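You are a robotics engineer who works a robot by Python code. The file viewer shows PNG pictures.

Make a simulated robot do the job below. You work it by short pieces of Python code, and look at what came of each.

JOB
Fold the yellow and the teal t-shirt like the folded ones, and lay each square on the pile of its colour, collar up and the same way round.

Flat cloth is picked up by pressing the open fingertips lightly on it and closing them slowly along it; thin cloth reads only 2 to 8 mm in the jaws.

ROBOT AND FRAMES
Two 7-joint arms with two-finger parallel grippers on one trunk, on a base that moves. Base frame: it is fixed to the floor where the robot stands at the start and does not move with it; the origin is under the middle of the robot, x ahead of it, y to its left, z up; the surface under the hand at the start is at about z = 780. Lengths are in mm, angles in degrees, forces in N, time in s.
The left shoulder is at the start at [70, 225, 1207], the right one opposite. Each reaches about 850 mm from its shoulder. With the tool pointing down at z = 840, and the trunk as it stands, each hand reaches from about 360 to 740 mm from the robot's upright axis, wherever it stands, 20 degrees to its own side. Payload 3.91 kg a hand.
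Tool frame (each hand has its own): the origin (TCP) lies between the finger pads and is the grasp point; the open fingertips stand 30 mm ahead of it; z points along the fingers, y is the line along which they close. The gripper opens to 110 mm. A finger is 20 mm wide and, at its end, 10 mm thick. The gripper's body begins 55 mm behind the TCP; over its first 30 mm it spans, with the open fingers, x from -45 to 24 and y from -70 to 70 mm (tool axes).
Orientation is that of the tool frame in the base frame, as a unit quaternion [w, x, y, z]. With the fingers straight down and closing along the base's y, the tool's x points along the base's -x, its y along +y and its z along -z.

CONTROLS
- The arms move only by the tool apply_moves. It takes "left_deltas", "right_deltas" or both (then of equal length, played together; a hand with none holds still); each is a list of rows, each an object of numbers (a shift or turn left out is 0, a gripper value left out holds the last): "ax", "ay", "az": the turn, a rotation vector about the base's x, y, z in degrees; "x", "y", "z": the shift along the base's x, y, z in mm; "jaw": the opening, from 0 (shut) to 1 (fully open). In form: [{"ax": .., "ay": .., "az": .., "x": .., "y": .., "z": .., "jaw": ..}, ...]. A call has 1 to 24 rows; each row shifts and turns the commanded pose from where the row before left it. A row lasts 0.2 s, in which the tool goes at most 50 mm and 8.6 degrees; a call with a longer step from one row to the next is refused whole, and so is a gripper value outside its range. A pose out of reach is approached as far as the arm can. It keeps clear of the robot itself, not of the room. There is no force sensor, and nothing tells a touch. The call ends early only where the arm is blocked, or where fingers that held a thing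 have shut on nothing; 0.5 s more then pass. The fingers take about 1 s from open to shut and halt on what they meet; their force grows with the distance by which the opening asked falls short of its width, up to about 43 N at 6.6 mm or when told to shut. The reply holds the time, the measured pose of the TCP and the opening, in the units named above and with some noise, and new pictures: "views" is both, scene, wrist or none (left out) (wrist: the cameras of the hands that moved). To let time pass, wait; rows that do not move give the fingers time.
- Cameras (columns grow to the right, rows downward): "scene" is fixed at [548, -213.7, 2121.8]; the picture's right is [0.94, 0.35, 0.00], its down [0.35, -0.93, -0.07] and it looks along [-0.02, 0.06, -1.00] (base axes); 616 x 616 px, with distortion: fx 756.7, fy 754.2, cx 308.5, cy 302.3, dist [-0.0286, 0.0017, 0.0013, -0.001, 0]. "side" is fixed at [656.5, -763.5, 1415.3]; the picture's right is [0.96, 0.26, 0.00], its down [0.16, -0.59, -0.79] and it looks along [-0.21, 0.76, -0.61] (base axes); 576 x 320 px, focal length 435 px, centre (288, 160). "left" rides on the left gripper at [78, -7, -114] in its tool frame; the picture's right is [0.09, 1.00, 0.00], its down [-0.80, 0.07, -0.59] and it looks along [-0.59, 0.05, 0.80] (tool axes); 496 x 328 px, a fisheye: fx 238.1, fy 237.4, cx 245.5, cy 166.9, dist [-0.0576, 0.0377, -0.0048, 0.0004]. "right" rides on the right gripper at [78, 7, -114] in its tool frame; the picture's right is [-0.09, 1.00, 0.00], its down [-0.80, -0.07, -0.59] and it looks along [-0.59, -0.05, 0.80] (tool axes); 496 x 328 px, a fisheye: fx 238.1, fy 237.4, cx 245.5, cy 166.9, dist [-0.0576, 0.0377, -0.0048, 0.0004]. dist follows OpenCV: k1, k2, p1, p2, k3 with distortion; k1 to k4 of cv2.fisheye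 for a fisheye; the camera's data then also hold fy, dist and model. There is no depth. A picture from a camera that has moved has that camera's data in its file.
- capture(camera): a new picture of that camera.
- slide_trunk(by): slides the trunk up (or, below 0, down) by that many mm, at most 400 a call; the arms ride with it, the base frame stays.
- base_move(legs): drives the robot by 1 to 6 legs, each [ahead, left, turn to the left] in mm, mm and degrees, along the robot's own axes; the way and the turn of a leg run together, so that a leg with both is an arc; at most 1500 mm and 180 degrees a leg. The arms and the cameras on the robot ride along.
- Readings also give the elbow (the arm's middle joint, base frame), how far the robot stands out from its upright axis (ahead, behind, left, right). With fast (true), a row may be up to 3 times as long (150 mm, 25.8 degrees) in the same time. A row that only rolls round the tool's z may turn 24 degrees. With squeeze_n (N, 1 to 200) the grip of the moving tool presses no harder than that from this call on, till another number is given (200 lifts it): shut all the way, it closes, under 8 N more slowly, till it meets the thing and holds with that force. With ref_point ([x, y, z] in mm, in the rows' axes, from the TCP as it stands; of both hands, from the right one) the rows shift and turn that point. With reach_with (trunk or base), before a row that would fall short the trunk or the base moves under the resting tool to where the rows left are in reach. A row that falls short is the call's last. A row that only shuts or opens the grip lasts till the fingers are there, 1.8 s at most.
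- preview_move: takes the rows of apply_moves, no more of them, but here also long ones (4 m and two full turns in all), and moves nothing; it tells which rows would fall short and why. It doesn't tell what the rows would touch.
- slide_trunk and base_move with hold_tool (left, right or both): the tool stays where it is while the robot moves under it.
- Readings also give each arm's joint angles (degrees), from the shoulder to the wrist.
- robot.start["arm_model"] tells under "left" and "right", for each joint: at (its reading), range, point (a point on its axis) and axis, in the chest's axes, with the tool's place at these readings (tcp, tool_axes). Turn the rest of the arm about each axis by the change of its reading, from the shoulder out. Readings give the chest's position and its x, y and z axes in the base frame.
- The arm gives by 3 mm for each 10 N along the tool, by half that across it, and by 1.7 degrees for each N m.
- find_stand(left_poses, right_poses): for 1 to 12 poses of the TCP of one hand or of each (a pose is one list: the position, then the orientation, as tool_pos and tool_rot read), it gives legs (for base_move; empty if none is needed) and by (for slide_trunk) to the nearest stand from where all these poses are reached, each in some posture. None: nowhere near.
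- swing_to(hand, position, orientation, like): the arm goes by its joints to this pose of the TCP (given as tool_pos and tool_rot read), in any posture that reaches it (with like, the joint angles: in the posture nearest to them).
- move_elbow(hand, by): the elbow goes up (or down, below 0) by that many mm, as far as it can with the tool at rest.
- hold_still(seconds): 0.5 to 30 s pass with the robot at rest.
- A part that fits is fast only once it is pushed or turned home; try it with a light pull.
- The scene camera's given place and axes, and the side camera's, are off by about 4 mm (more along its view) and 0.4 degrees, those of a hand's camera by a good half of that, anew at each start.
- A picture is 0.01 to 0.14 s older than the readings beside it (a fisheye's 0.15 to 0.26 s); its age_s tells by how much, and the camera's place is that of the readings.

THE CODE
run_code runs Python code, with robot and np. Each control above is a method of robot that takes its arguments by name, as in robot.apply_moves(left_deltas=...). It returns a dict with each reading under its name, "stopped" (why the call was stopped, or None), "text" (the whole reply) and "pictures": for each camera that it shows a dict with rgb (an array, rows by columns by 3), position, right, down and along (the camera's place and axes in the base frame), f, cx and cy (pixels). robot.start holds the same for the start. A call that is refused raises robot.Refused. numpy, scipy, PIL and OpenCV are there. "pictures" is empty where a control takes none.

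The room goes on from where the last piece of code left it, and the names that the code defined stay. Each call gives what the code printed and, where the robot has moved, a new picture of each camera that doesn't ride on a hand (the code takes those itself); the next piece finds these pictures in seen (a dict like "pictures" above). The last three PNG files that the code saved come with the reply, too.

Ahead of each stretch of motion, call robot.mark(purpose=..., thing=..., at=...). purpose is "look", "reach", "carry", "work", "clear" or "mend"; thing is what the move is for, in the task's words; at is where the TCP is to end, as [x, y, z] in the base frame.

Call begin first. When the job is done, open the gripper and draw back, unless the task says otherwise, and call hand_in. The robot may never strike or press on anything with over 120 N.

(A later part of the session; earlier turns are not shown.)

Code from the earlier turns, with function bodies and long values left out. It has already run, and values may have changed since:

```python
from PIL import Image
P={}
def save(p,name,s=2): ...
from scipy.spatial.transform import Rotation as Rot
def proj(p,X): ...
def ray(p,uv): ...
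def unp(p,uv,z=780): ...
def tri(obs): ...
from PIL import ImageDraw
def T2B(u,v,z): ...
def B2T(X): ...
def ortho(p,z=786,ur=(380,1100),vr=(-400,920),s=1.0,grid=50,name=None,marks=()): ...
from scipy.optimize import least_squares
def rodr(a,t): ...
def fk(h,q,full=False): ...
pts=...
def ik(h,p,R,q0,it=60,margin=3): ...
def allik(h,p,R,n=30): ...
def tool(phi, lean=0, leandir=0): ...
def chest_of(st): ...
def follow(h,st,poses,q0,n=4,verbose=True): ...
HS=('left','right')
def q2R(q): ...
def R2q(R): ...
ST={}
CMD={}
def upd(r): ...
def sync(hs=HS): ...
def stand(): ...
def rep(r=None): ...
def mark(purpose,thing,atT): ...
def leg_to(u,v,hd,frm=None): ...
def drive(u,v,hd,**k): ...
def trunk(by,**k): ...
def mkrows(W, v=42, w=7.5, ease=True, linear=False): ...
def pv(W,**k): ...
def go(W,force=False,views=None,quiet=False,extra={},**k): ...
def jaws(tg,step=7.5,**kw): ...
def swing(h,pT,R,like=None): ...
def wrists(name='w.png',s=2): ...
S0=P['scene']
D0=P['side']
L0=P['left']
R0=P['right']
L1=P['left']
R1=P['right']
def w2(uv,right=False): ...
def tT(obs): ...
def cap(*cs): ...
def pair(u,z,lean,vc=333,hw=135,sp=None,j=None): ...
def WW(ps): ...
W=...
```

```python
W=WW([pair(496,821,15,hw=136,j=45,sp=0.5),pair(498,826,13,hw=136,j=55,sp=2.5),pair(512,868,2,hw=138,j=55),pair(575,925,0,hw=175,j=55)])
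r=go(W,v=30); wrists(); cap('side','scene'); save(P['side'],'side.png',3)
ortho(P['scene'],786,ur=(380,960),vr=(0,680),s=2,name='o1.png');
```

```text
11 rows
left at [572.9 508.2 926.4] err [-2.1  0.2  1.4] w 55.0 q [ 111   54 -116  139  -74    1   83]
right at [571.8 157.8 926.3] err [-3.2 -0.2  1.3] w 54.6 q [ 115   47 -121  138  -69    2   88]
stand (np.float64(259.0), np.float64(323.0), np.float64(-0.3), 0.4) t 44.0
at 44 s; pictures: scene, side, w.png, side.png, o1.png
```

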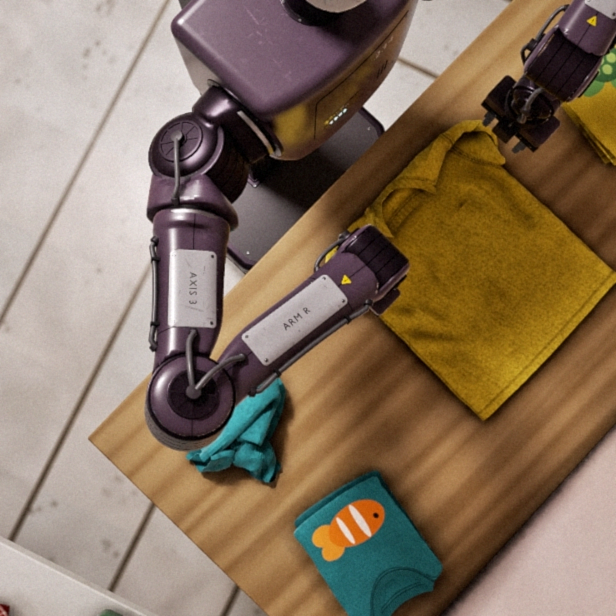

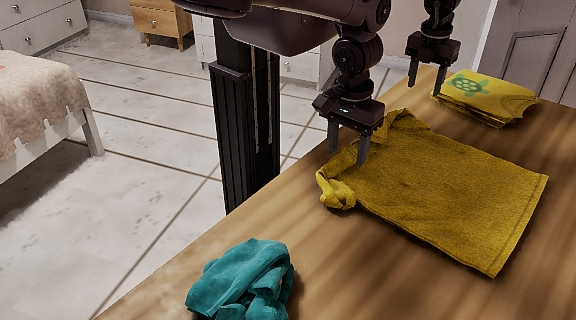

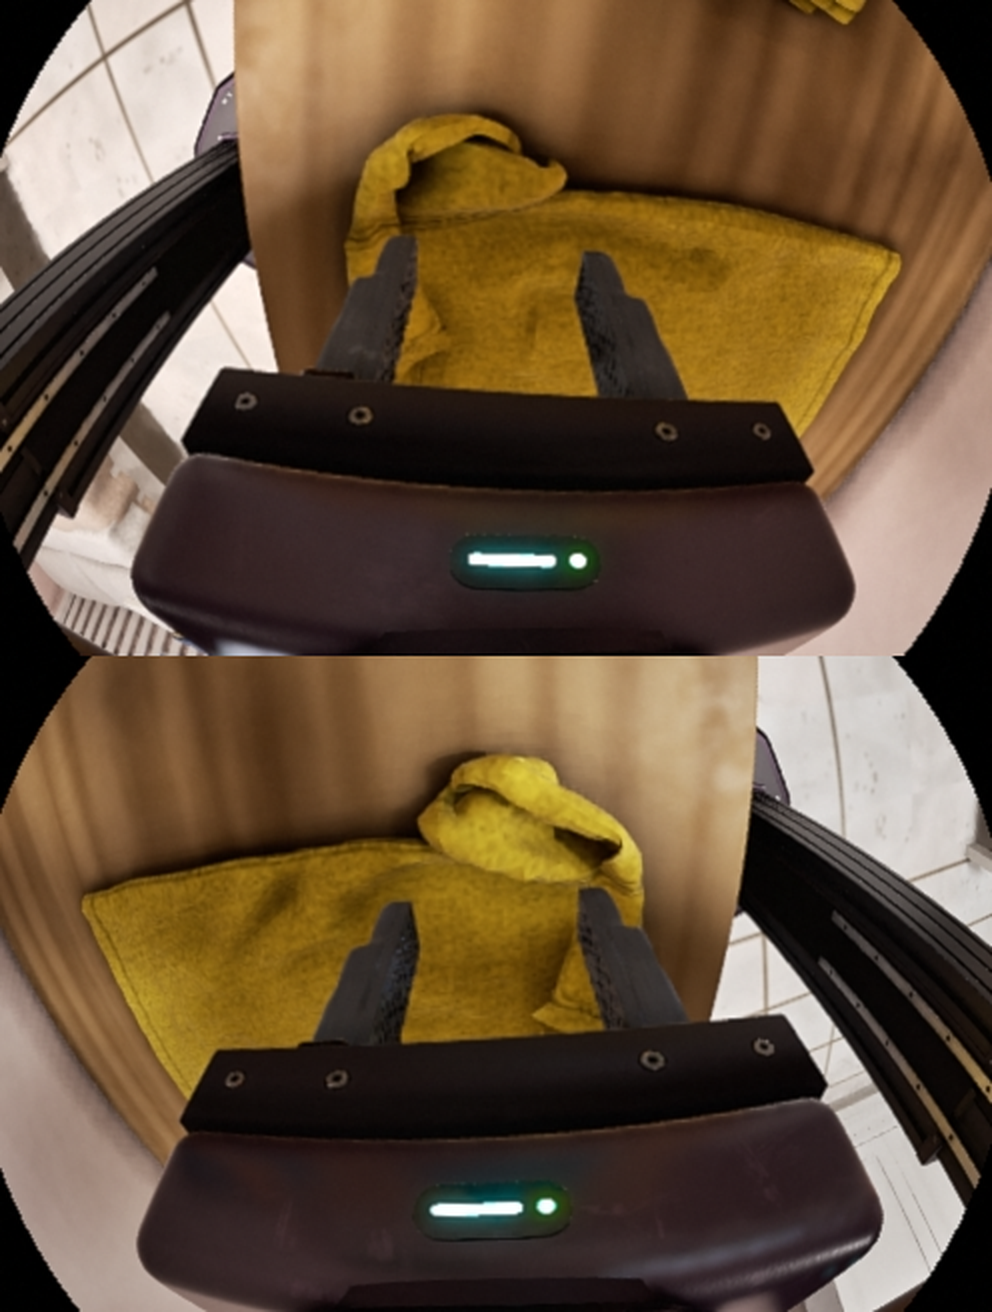

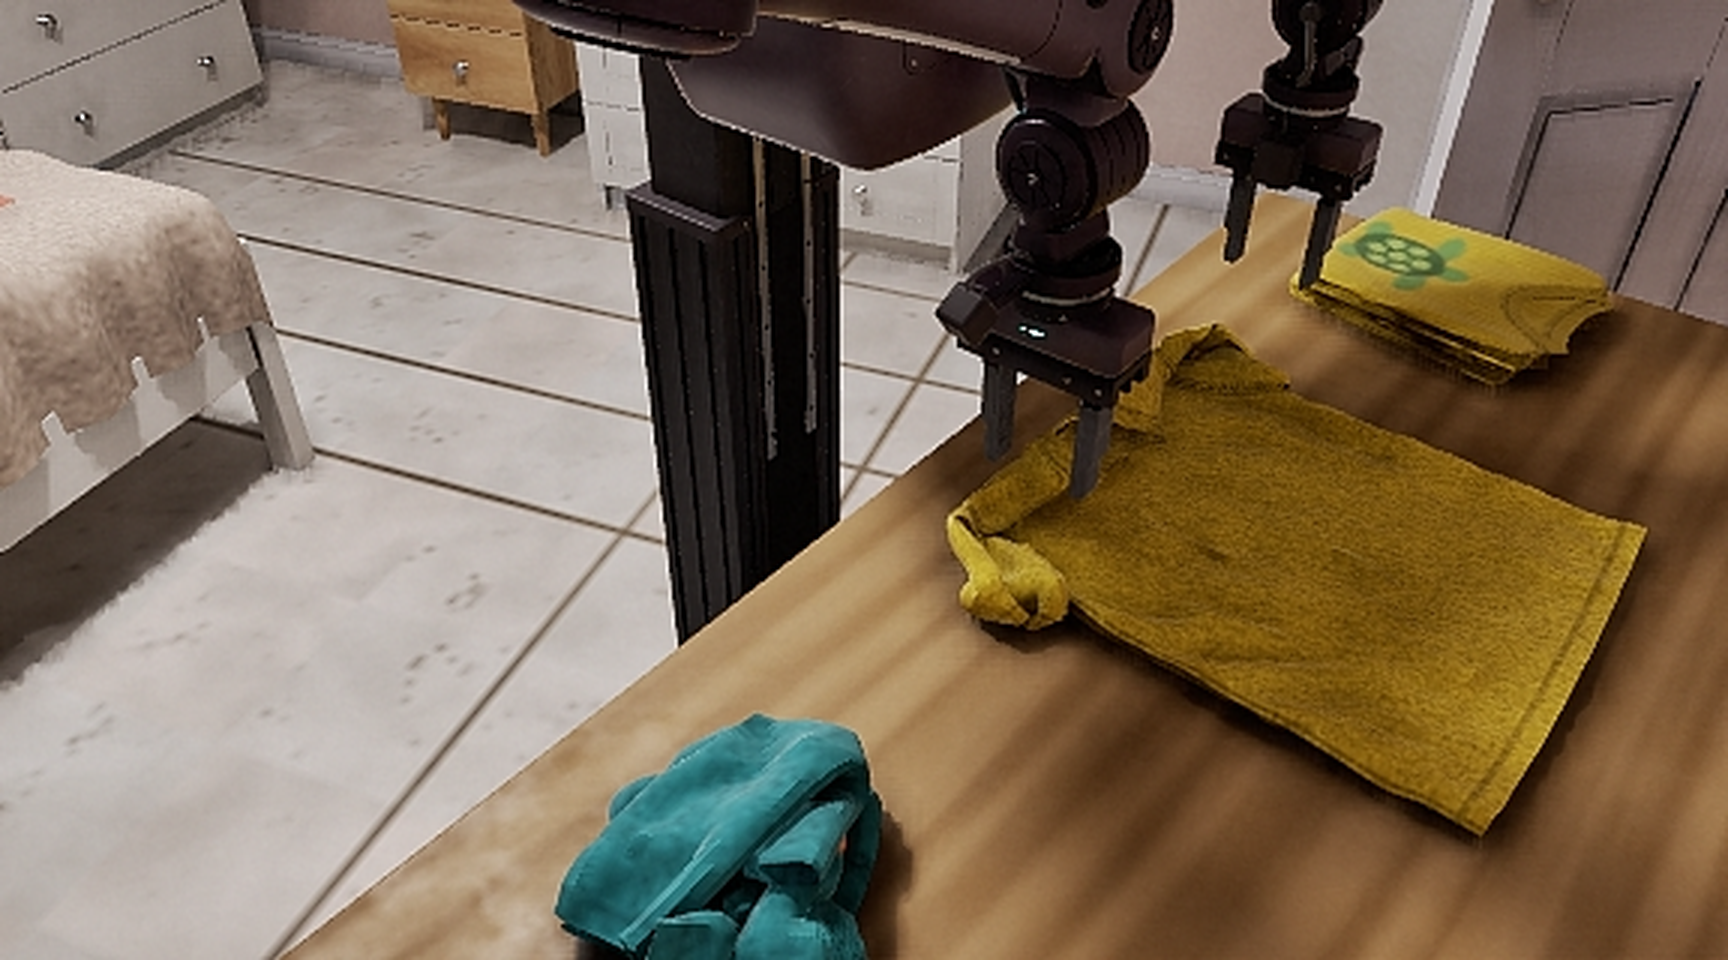

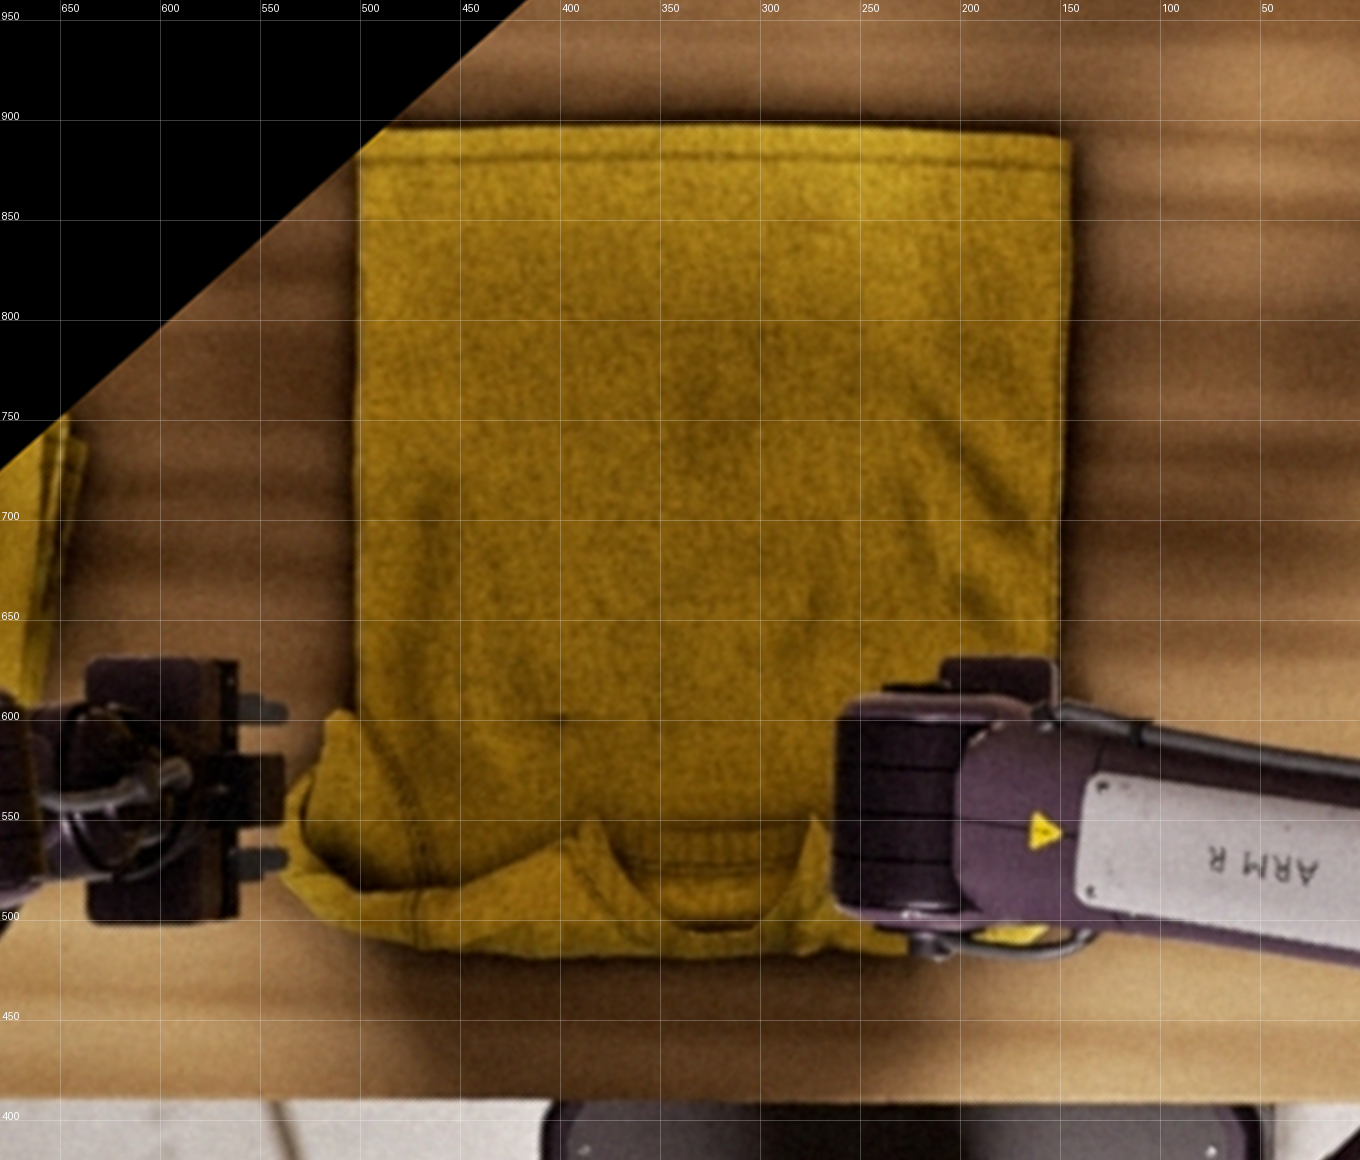

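```python
def adj(p,x):
    q=dict(p); Rm=Rot.from_rotvec(np.radians(x[:3])).as_matrix()
    for k in('right','down','along'): q[k]=Rm@p[k]
    q['position']=p['position']+x[3:]; return q
names=['turtle','slvR_up','slvR_low','slvL_low','pileturtle','hemR','hemL']
obs={'turtle':[(L1,w2((306,148))),(R1,w2((781,854),1))],'slvR_up':[(L1,w2((96,224))),(R1,w2((494,932),1))],'slvR_low':[(L1,w2((115,134))),(R1,w2((559,822),1))],
'slvL_low':[(L1,w2((569,127))),(R1,w2((926,846),1))],'pileturtle':[(L1,w2((841,35)))],'hemR':[(L0,w2((249,120))),(R0,w2((739,824),1))],'hemL':[(L0,w2((606,285))),(R0,w2((920,951),1))]}
X0=np.array([tri([(S0,np.array(pts[n][0])-.25),(D0,np.array(pts[n][1])-.33)])[0] for n in names])
def res(x):
    s=adj(S0,x[:6]);d=adj(D0,x[6:12]);X=x[12:].reshape(-1,3);e=[x[:3]/.4,x[3:6]/4,x[6:9]/.4,x[9:12]/4]
    for n,Xi in zip(names,X):
        e+=[(proj(s,Xi)-(np.array(pts[n][0])-.25))/.7,(proj(d,Xi)-(np.array(pts[n][1])-.33))/.7]+[(proj(p,Xi)-uv)/1.5 for p,uv in obs[n]]
        if n!='pileturtle': e.append([(Xi[2]-784)/2])
    return np.concatenate(e)
sol=least_squares(res,np.r_[np.zeros(12),X0.ravel()]); print(sol.x[:12].round(2),sol.cost); print([B2T(x).round(1) for x in sol.x[12:].reshape(-1,3)])
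ADJ={'scene':sol.x[:6],'side':sol.x[6:12]}
def cap(*cs):
    for c in cs:
        r=robot.capture(camera=c); p=r['pictures'][c]; P[c]=adj(p,ADJ[c]) if c in ADJ else p; upd(r)
def capn(c,n=4):
    ims=[]
    for i in range(n): cap(c); ims.append(P[c]['rgb'].astype(float))
    P[c]=dict(P[c]); P[c]['rgb']=np.mean(ims,0).round().astype(np.uint8); return P[c]
def crop(p,box,s=5,g=0.8):
    x0,y0,x1,y1=box; a=p['rgb'][y0:y1,x0:x1].astype(float)/255
    a=(a/np.percentile(a,99.5)).clip(0,1)**g
    im=Image.fromarray((a*255).astype(np.uint8)).resize(((x1-x0)*s,(y1-y0)*s),Image.BICUBIC); d=ImageDraw.Draw(im)
    for x in range((x0//20+1)*20,x1,20): d.line([((x-x0+.5)*s,0),((x-x0+.5)*s,6)],fill='red'); d.text(((x-x0)*s,7),str(x),fill='white')
    for y in range((y0//20+1)*20,y1,20): d.line([(0,(y-y0+.5)*s),(6,(y-y0+.5)*s)],fill='red'); d.text((8,(y-y0)*s-3),str(y),fill='white')
    return np.array(im)
def sv(a,name): Image.fromarray(a).save(name)
for c in('left','right','side','scene'): capn(c)
sv(np.vstack([crop(P['left'],(150,40,330,190),5),crop(P['right'],(180,40,360,190),5)]),'w.png')
sv(crop(P['side'],(300,90,460,230),8),'side.png')
sv(crop(P['scene'],(310,100,530,290),6),'scene.png')
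```

```text
Traceback (most recent call last):
  File "code20", line 9, in <module>
    X0=np.array([tri([(S0,np.array(pts[n][0])-.25),(D0,np.array(pts[n][1])-.33)])[0] for n in names])
                                   ~~~^^^
IndexError: only integers, slices (`:`), ellipsis (`...`), numpy.newaxis (`None`) and integer or boolean arrays are valid indices
at 44 s; pictures: none, as the robot has not moved
```

```python
pts={'hemR':((619/2,514/2),(905/3,547/3)),'hemL':((895/2,228/2),(1143/3,342/3)),'slvR_low':((815/2,757/2),(1226/3,757/3)),'slvR_up':((852/2,892/2),(1338/3,921/3)),'slvL_low':((1146/2,406/2),(1465/3,435/3)),'turtle':((1008/2,602/2),(1402/3,589/3)),'pileturtle':((1202/2,119/2),(1399/3,256/3))}
X0=np.array([tri([(S0,np.array(pts[n][0])-.25),(D0,np.array(pts[n][1])-.33)])[0] for n in names])
def res(x):
    s=adj(S0,x[:6]);d=adj(D0,x[6:12]);X=x[12:].reshape(-1,3);e=[x[:3]/.4,x[3:6]/4,x[6:9]/.4,x[9:12]/4]
    for n,Xi in zip(names,X):
        e+=[(proj(s,Xi)-(np.array(pts[n][0])-.25))/.7,(proj(d,Xi)-(np.array(pts[n][1])-.33))/.7]+[(proj(p,Xi)-uv)/1.5 for p,uv in obs[n]]
        if n!='pileturtle': e.append([(Xi[2]-784)/2])
    return np.concatenate(e)
sol=least_squares(res,np.r_[np.zeros(12),X0.ravel()]); print(sol.x[:12].round(2),sol.cost); print([B2T(x).round(1) for x in sol.x[12:].reshape(-1,3)])
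ADJ={'scene':sol.x[:6],'side':sol.x[6:12]}
def cap(*cs):
    for c in cs:
        r=robot.capture(camera=c); p=r['pictures'][c]; P[c]=adj(p,ADJ[c]) if c in ADJ else p; upd(r)
def capn(c,n=4):
    ims=[]
    for i in range(n): cap(c); ims.append(P[c]['rgb'].astype(float))
    P[c]=dict(P[c]); P[c]['rgb']=np.mean(ims,0).round().astype(np.uint8); return P[c]
def crop(p,box,s=5,g=0.8):
    x0,y0,x1,y1=box; a=p['rgb'][y0:y1,x0:x1].astype(float)/255
    a=(a/np.percentile(a,99.5)).clip(0,1)**g
    im=Image.fromarray((a*255).astype(np.uint8)).resize(((x1-x0)*s,(y1-y0)*s),Image.BICUBIC); d=ImageDraw.Draw(im)
    for x in range((x0//20+1)*20,x1,20): d.line([((x-x0+.5)*s,0),((x-x0+.5)*s,6)],fill='red'); d.text(((x-x0)*s,7),str(x),fill='white')
    for y in range((y0//20+1)*20,y1,20): d.line([(0,(y-y0+.5)*s),(6,(y-y0+.5)*s)],fill='red'); d.text((8,(y-y0)*s-3),str(y),fill='white')
    return np.array(im)
def sv(a,name): Image.fromarray(a).save(name)
for c in('left','right','side','scene'): capn(c)
sv(np.vstack([crop(P['left'],(150,40,330,190),5),crop(P['right'],(180,40,360,190),5)]),'w.png')
sv(crop(P['side'],(300,90,460,230),8),'side.png')
sv(crop(P['scene'],(310,100,530,290),6),'scene.png')
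```

```text
[ 0.25 -0.13 -0.23  0.12  0.61  1.01 -0.03  0.03 -0.2  -0.36  2.1   0.03] 7.996407918868956
[array([776.1, 333.5, 783.7]), array([847. ,  49.1, 782.5]), array([745.2, 114.3, 783.9]), array([748.3, 551.2, 784.1]), array([606. , 772.5, 809.8]), array([469.6, 152.7, 783.2]), array([471.3, 515. , 784.7])]
at 44 s; pictures: w.png, side.png, scene.png
```

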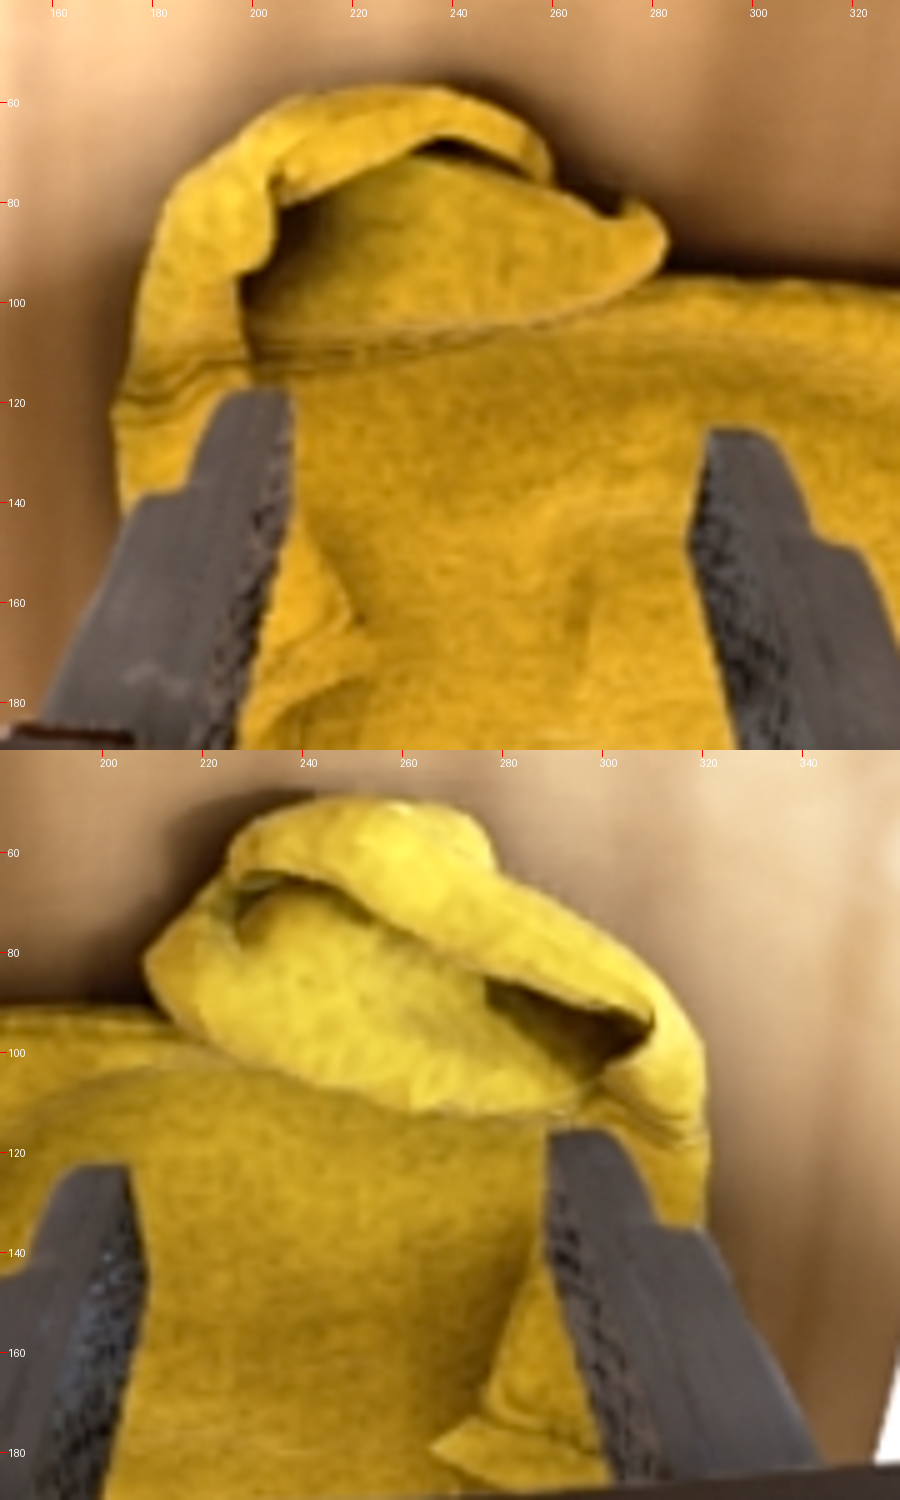

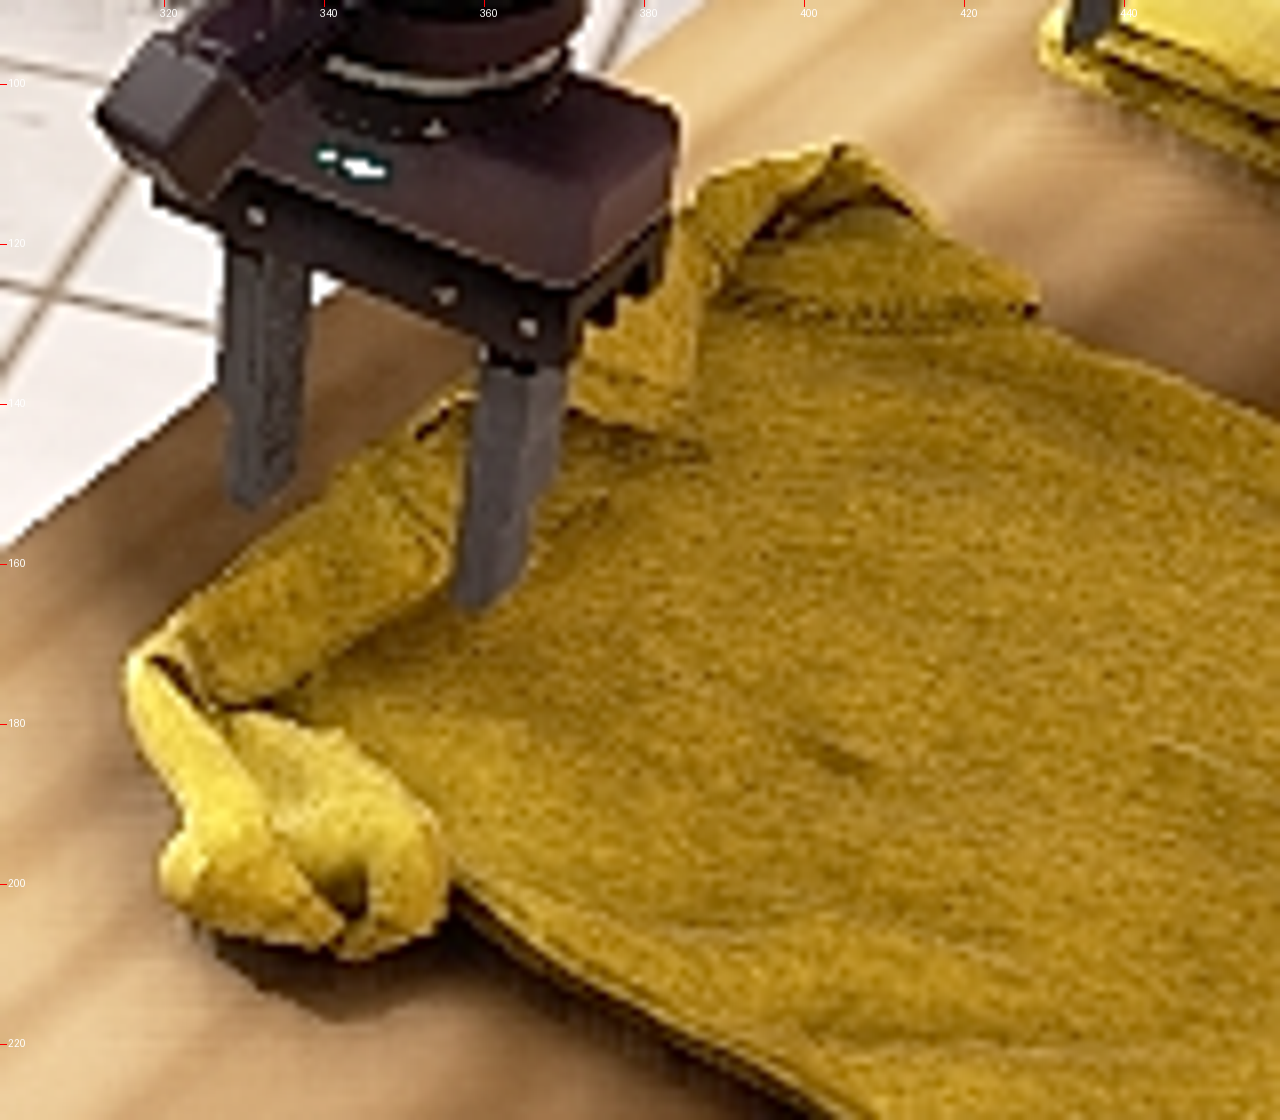

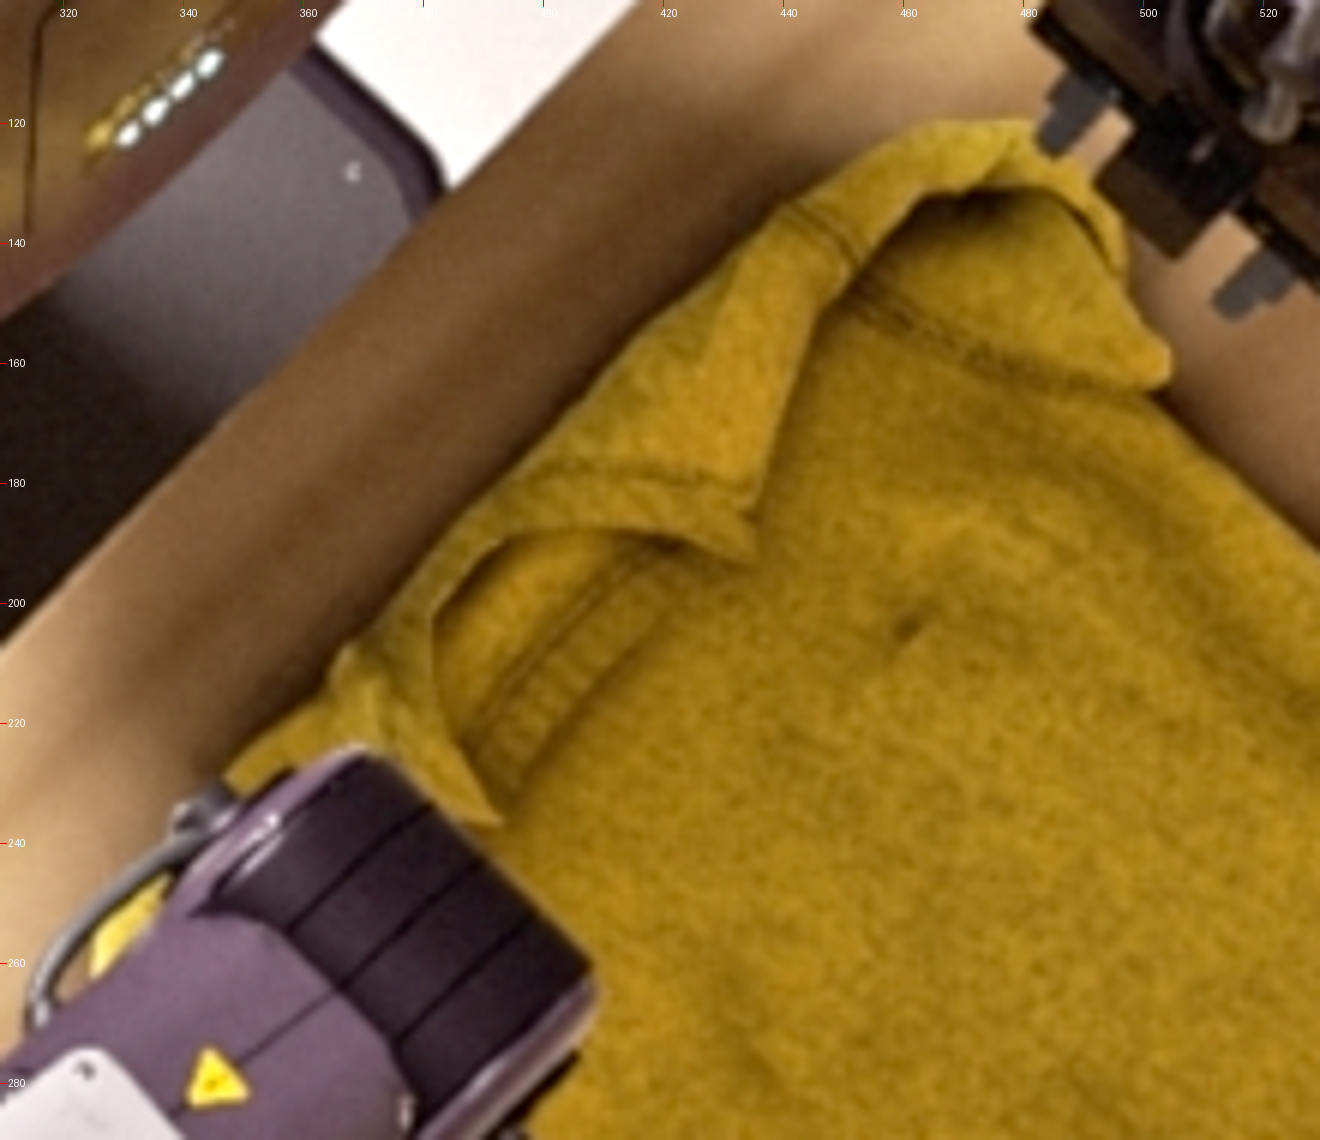

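```python
S=P['scene'];D=P['side'];L=P['left'];Rr=P['right']
print('L tip',tT([(S,(435,193)),(L,(225,172))]),tT([(S,(435,193)),(D,(386,146))]))
print('L neck',tT([(S,(435.5,182.5)),(L,(220,162))]),tT([(S,(435.5,182.5)),(D,(386,139))]))
print('R tip',tT([(S,(392.5,236.5)),(Rr,(265.5,179))]))
print('R neck',tT([(D,(355.5,160)),(Rr,(276,172))]))
print('L sh edge',tT([(S,(452.5,145)),(L,(200,112))]),tT([(S,(452.5,145)),(D,(390,122))]))
print('L band knee',tT([(S,(479,123)),(L,(204,75))]),tT([(S,(479,123)),(D,(404,108))]))
print('L armpit bulge',tT([(S,(504,160)),(L,(283,88))]),tT([(S,(504,160)),(D,(429,127))]))
print('L band end',tT([(S,(497,145)),(L,(260,74))]))
print('R band end',tT([(D,(342,206)),(Rr,(226,62))]))
print('R bulge',tT([(D,(320,198)),(Rr,(273,53))]))
print('R sh edge',tT([(D,(326,178)),(Rr,(300,108))]))
a=ortho(L,800,ur=(440,660),vr=(350,600),s=3.2,grid=20);b=ortho(Rr,800,ur=(440,660),vr=(70,320),s=3.2,grid=20)
c=ortho(S,800,ur=(440,660),vr=(100,600),s=3.2,grid=20)
sv(np.vstack([np.hstack([a,b]),c]),'o1.png')
```

```text
L tip (array([555.6, 390.5, 790.1]), [array([0.4, 0.3]), array([-0.6, -0. ])]) (array([553.6, 391.8, 783.4]), [array([-0.6, -0.2]), array([ 0.5, -0. ])])
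L neck (array([545.8, 405.5, 788.8]), [array([1.4, 1.4]), array([-2.6, -0.2])]) (array([543.1, 404.7, 793. ]), [array([0.4, 0.1]), array([-0.2, -0. ])])
R tip (array([555.1, 277.8, 802.4]), [array([0.7, 0.7]), array([ 1.3, -0.1])])
R neck (array([544.5, 253.9, 819.4]), [array([ 0.1, -0.1]), array([ 0.1, -0.1])])
L sh edge (array([521.2, 476.3, 791.1]), [array([1. , 1.3]), array([-2.5, -0.3])]) (array([518.1, 474.2, 797.9]), [array([-0.3, -0.1]), array([ 0.2, -0. ])])
L band knee (array([529.5, 528.6, 819. ]), [array([1. , 1.2]), array([-2.8, -0.4])]) (array([526.6, 529.7, 817.2]), [array([-0., -0.]), array([ 0.1, -0. ])])
L armpit bulge (array([607.7, 516.3, 805.5]), [array([2. , 0.9]), array([-3.7,  0.4])]) (array([604.9, 519.8, 794.1]), [array([0.5, 0.2]), array([-0.3, -0. ])])
L band end (array([581.4, 528.4, 803.5]), [array([2.4, 1.5]), array([-4.9,  0.2])])
R band end (array([590.1, 125.8, 800.9]), [array([-0.9,  0.1]), array([-1.3,  1.3])])
R bulge (array([541.7, 119.4, 800.3]), [array([-0.3, -0.1]), array([-0.6,  0.4])])
R sh edge (array([513.5, 183.8, 797. ]), [array([-0.1, -0. ]), array([-0.2,  0.2])])
at 44 s; pictures: o1.png
```

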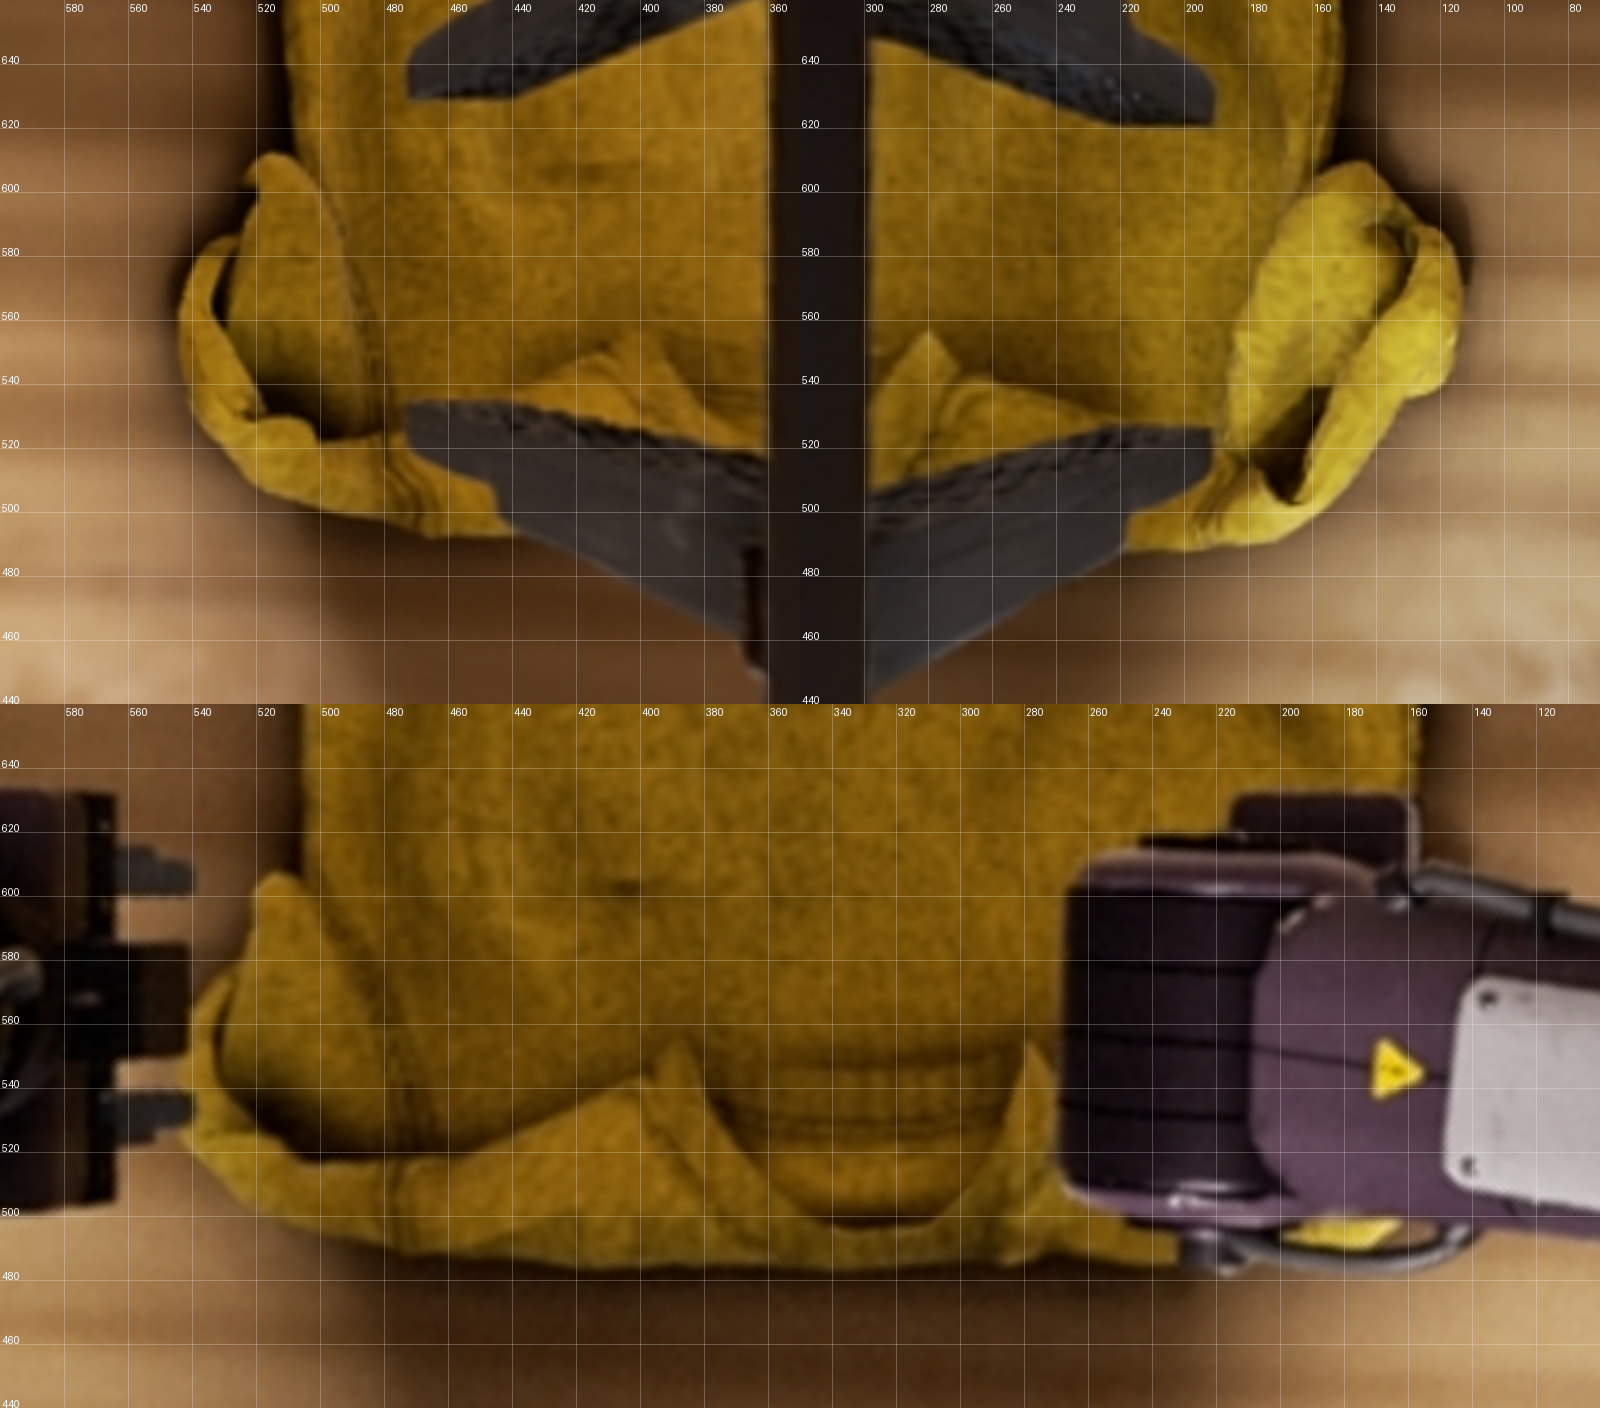

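```python
for h in HS: CMD[h][0]=np.array(ST[h+'_tool_pos'])   # absorb the small standing offset
mark('work','yellow t-shirt',(440,245,822))
hw=88
W=WW([pair(565,865,0,hw=hw+15,j=0),pair(558,818,0,hw=hw,sp=22),pair(515,818,-4,hw=hw,sp=16),pair(470,820,-12,hw=hw,sp=16),pair(437,821,-20,hw=hw,sp=16)])
print(pv(W,v=35))
W2=WW([pair(565,865,0,hw=hw+15,j=0),pair(558,818,0,hw=hw,sp=22),pair(515,818,-4,hw=hw,sp=16),pair(470,820,-12,hw=hw,sp=16),pair(437,821,-20,hw=hw,sp=16),pair(455,880,-18,hw=hw+30),pair(560,925,0,hw=190,j=55)])
print(pv(W2,v=35))
```

```text
(14, 'every row is in reach')
(20, 'every row is in reach')
at 44 s; pictures: scene, side
```

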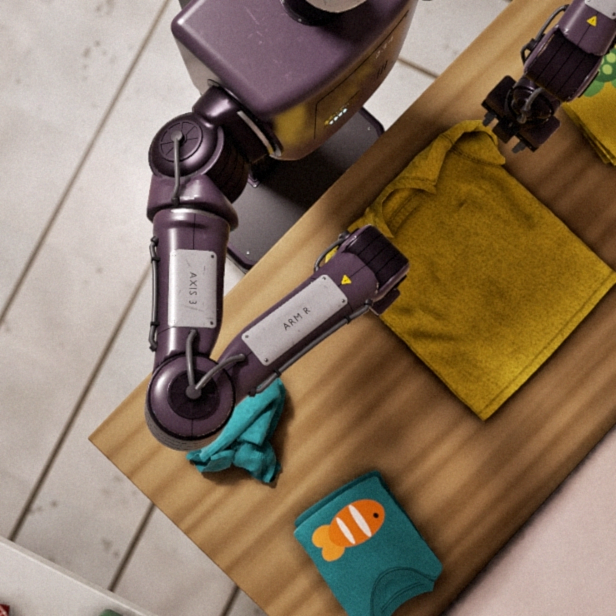

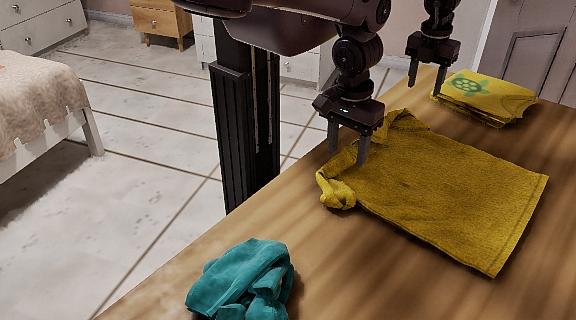

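```python
W=WW([pair(565,865,0,hw=hw+15,j=0),pair(558,817.5,0,hw=hw,sp=22),pair(515,817.5,-4,hw=hw,sp=16),pair(475,819.5,-11,hw=hw,sp=16)])
r=go(W,v=35); wrists(); cap('side'); sv(crop(P['side'],(270,90,570,300),5),'side.png')
```

```text
12 rows
left at [475.7 421.2 819.4] err [ 0.7  0.2 -0.1] w 0.0 q [  88   28 -120  131  -65  -10   99]
right at [474.4 244.5 819.3] err [-0.6 -0.5 -0.2] w 0.0 q [  92   21 -123  130  -61   -8  103]
stand (np.float64(259.0), np.float64(323.0), np.float64(-0.3), 0.9) t 47.0
at 47 s; pictures: scene, side, w.png, side.png
```

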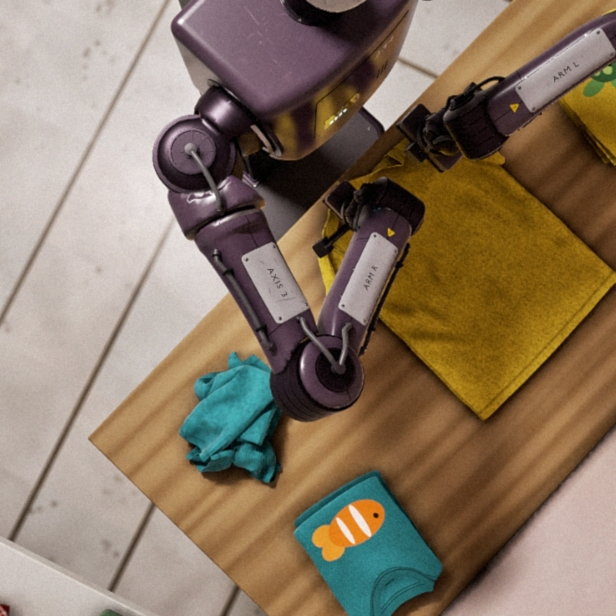

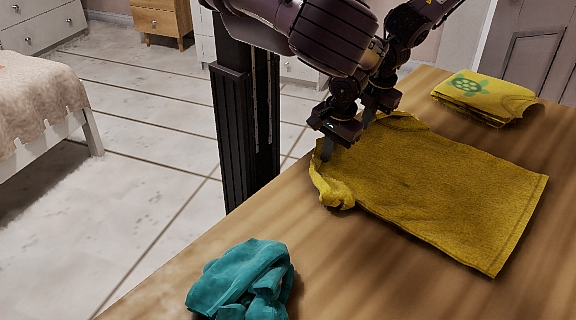

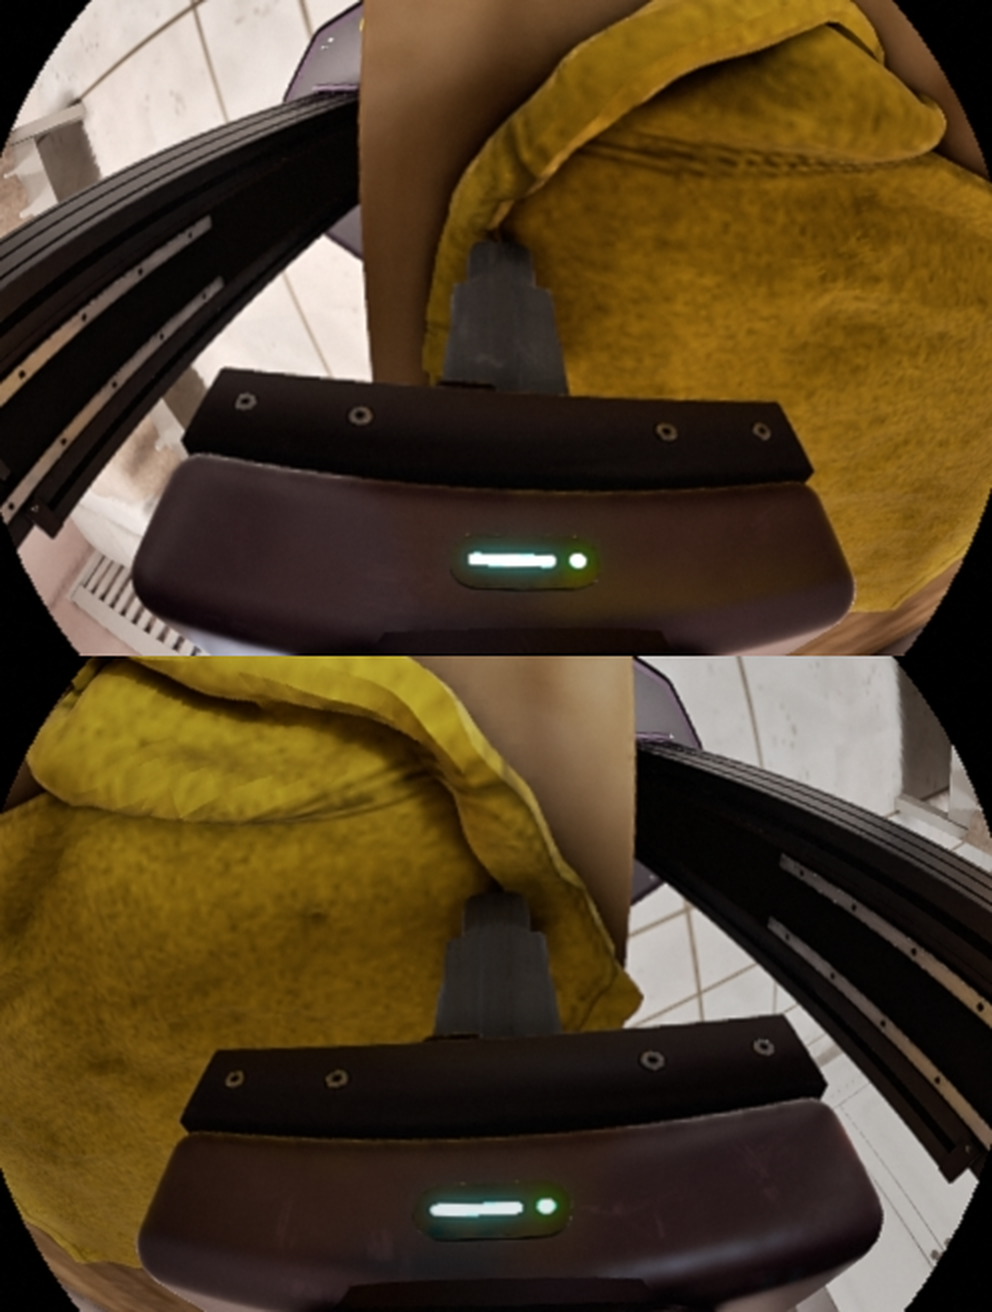

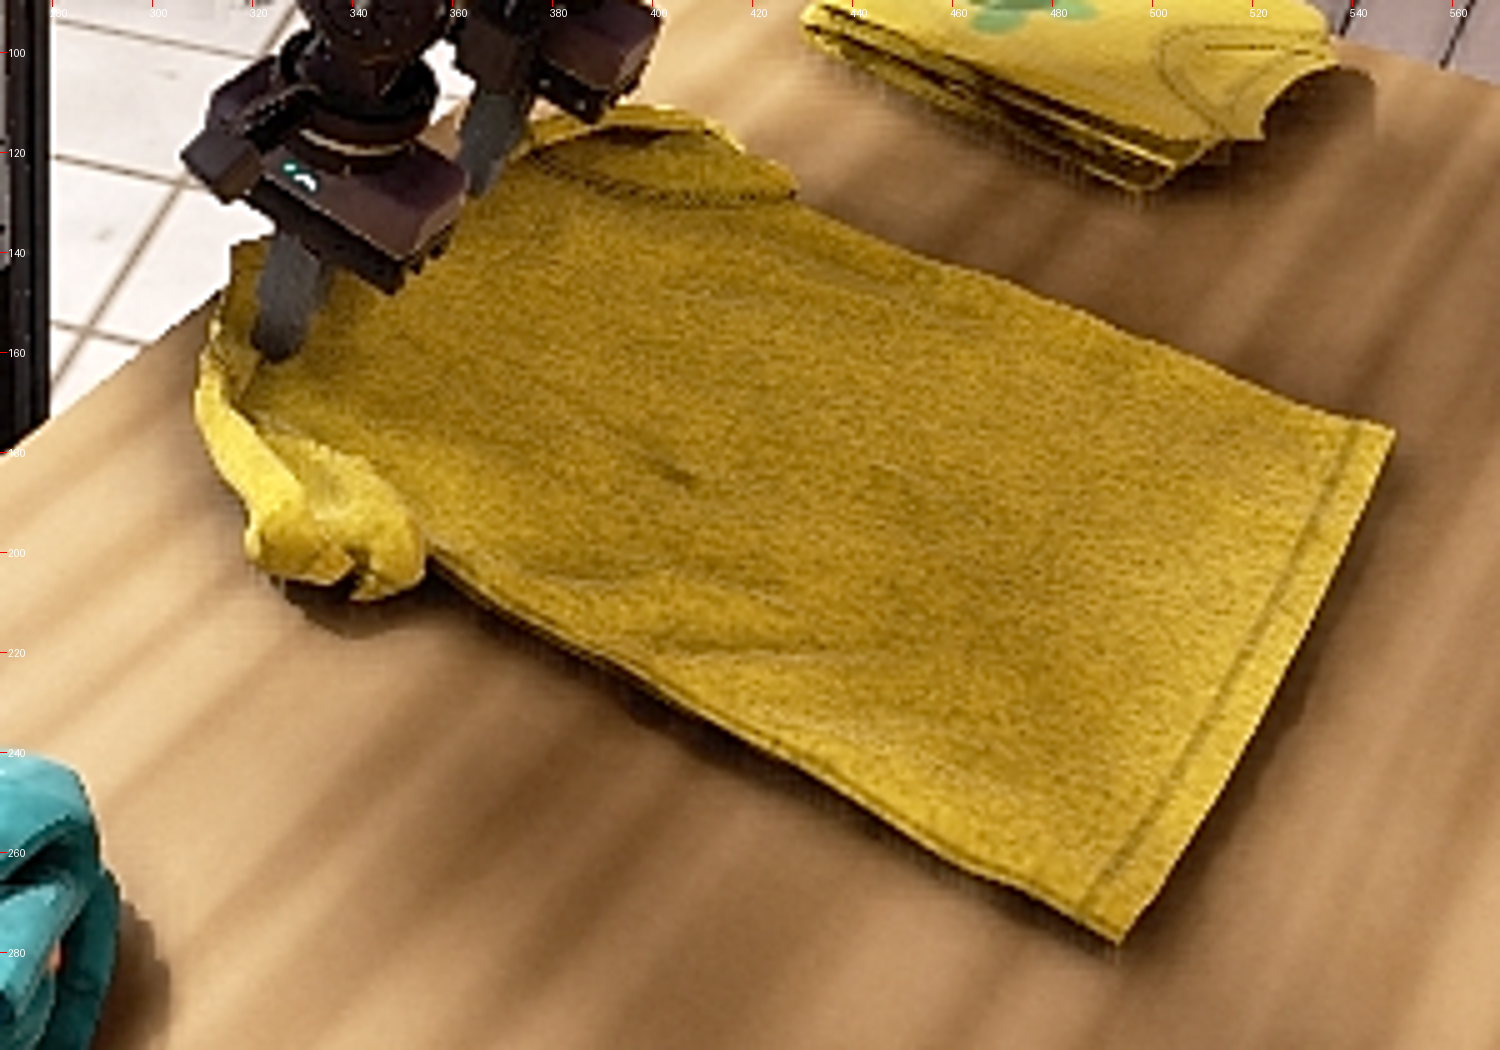

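```python
W=WW([pair(440,820.5,-20,hw=hw+10,sp=16),pair(445,865,-20,hw=hw+30)])
W['left']+= [((540,333+200,905),tool(130),45)]; W['right']+=[((540,333-200,905),tool(230),45)]
r=go(W,v=35); wrists(); cap('side','scene'); sv(crop(P['side'],(270,90,570,300),5),'side.png')
ortho(P['scene'],790,ur=(370,760),vr=(0,680),s=2.4,name='o1.png');
```

```text
PREVIEW 11 left hand would fall short: row 7, 8 (row 7: joint 4, 5 at its end (1 is at the shoulder); short by 13.0 mm and 5.0 degrees; another posture of the arm reaches the last pose; with reach_with the robot looks for a place from which the rows are in reach)
right hand would fall short: row 8 (row 8: joint 4, 5 at its end (1 is at the shoulder); short by 19.0 mm and 6.0 degrees; another posture of the arm reaches the last pose; with reach_with the robot looks for a place from which the rows are in reach)
Traceback (most recent call last):
  File "code25", line 4, in <module>
    r=go(W,v=35); wrists(); cap('side','scene'); sv(crop(P['side'],(270,90,570,300),5),'side.png')
  File "code7", line 85, in go
    if not force: raise RuntimeError('not reachable')
                  ^^^^^^^^^^^^^^^^^^^^^^^^^^^^^^^^^^^
RuntimeError: not reachable
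at 47 s; pictures: scene, side
```

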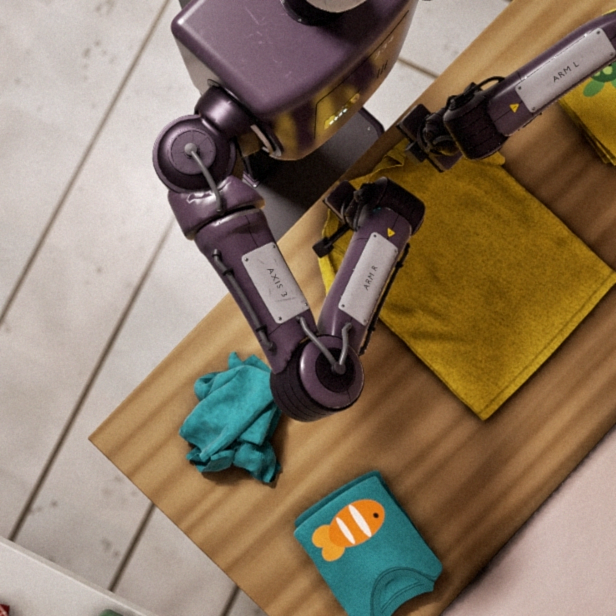

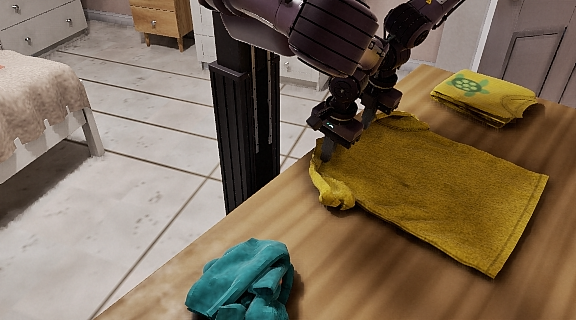

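```python
W=WW([pair(440,820.5,-20,hw=hw+10,sp=16),pair(452,858,-22,hw=hw+14),pair(520,885,-12,hw=hw+50)])
W['left']+= [((560,333+200,895),tool(130),45)]; W['right']+=[((560,333-200,895),tool(230),45)]
r=go(W,v=35); wrists(); cap('side','scene'); sv(crop(P['side'],(270,90,570,300),5),'side.png')
ortho(P['scene'],790,ur=(370,760),vr=(0,680),s=2.4,name='o1.png');
```

```text
13 rows
left at [560.5 533.  894.4] err [ 0.5 -0.  -0.6] w 44.9 q [ 104   60 -118  139  -74   -7  116]
right at [559.4 133.1 895.3] err [-0.6  0.1  0.3] w 44.5 q [ 109   53 -123  139  -70   -6  122]
stand (np.float64(259.0), np.float64(323.0), np.float64(-0.3), 0.6) t 50.2
at 50 s; pictures: scene, side, w.png, side.png, o1.png
```

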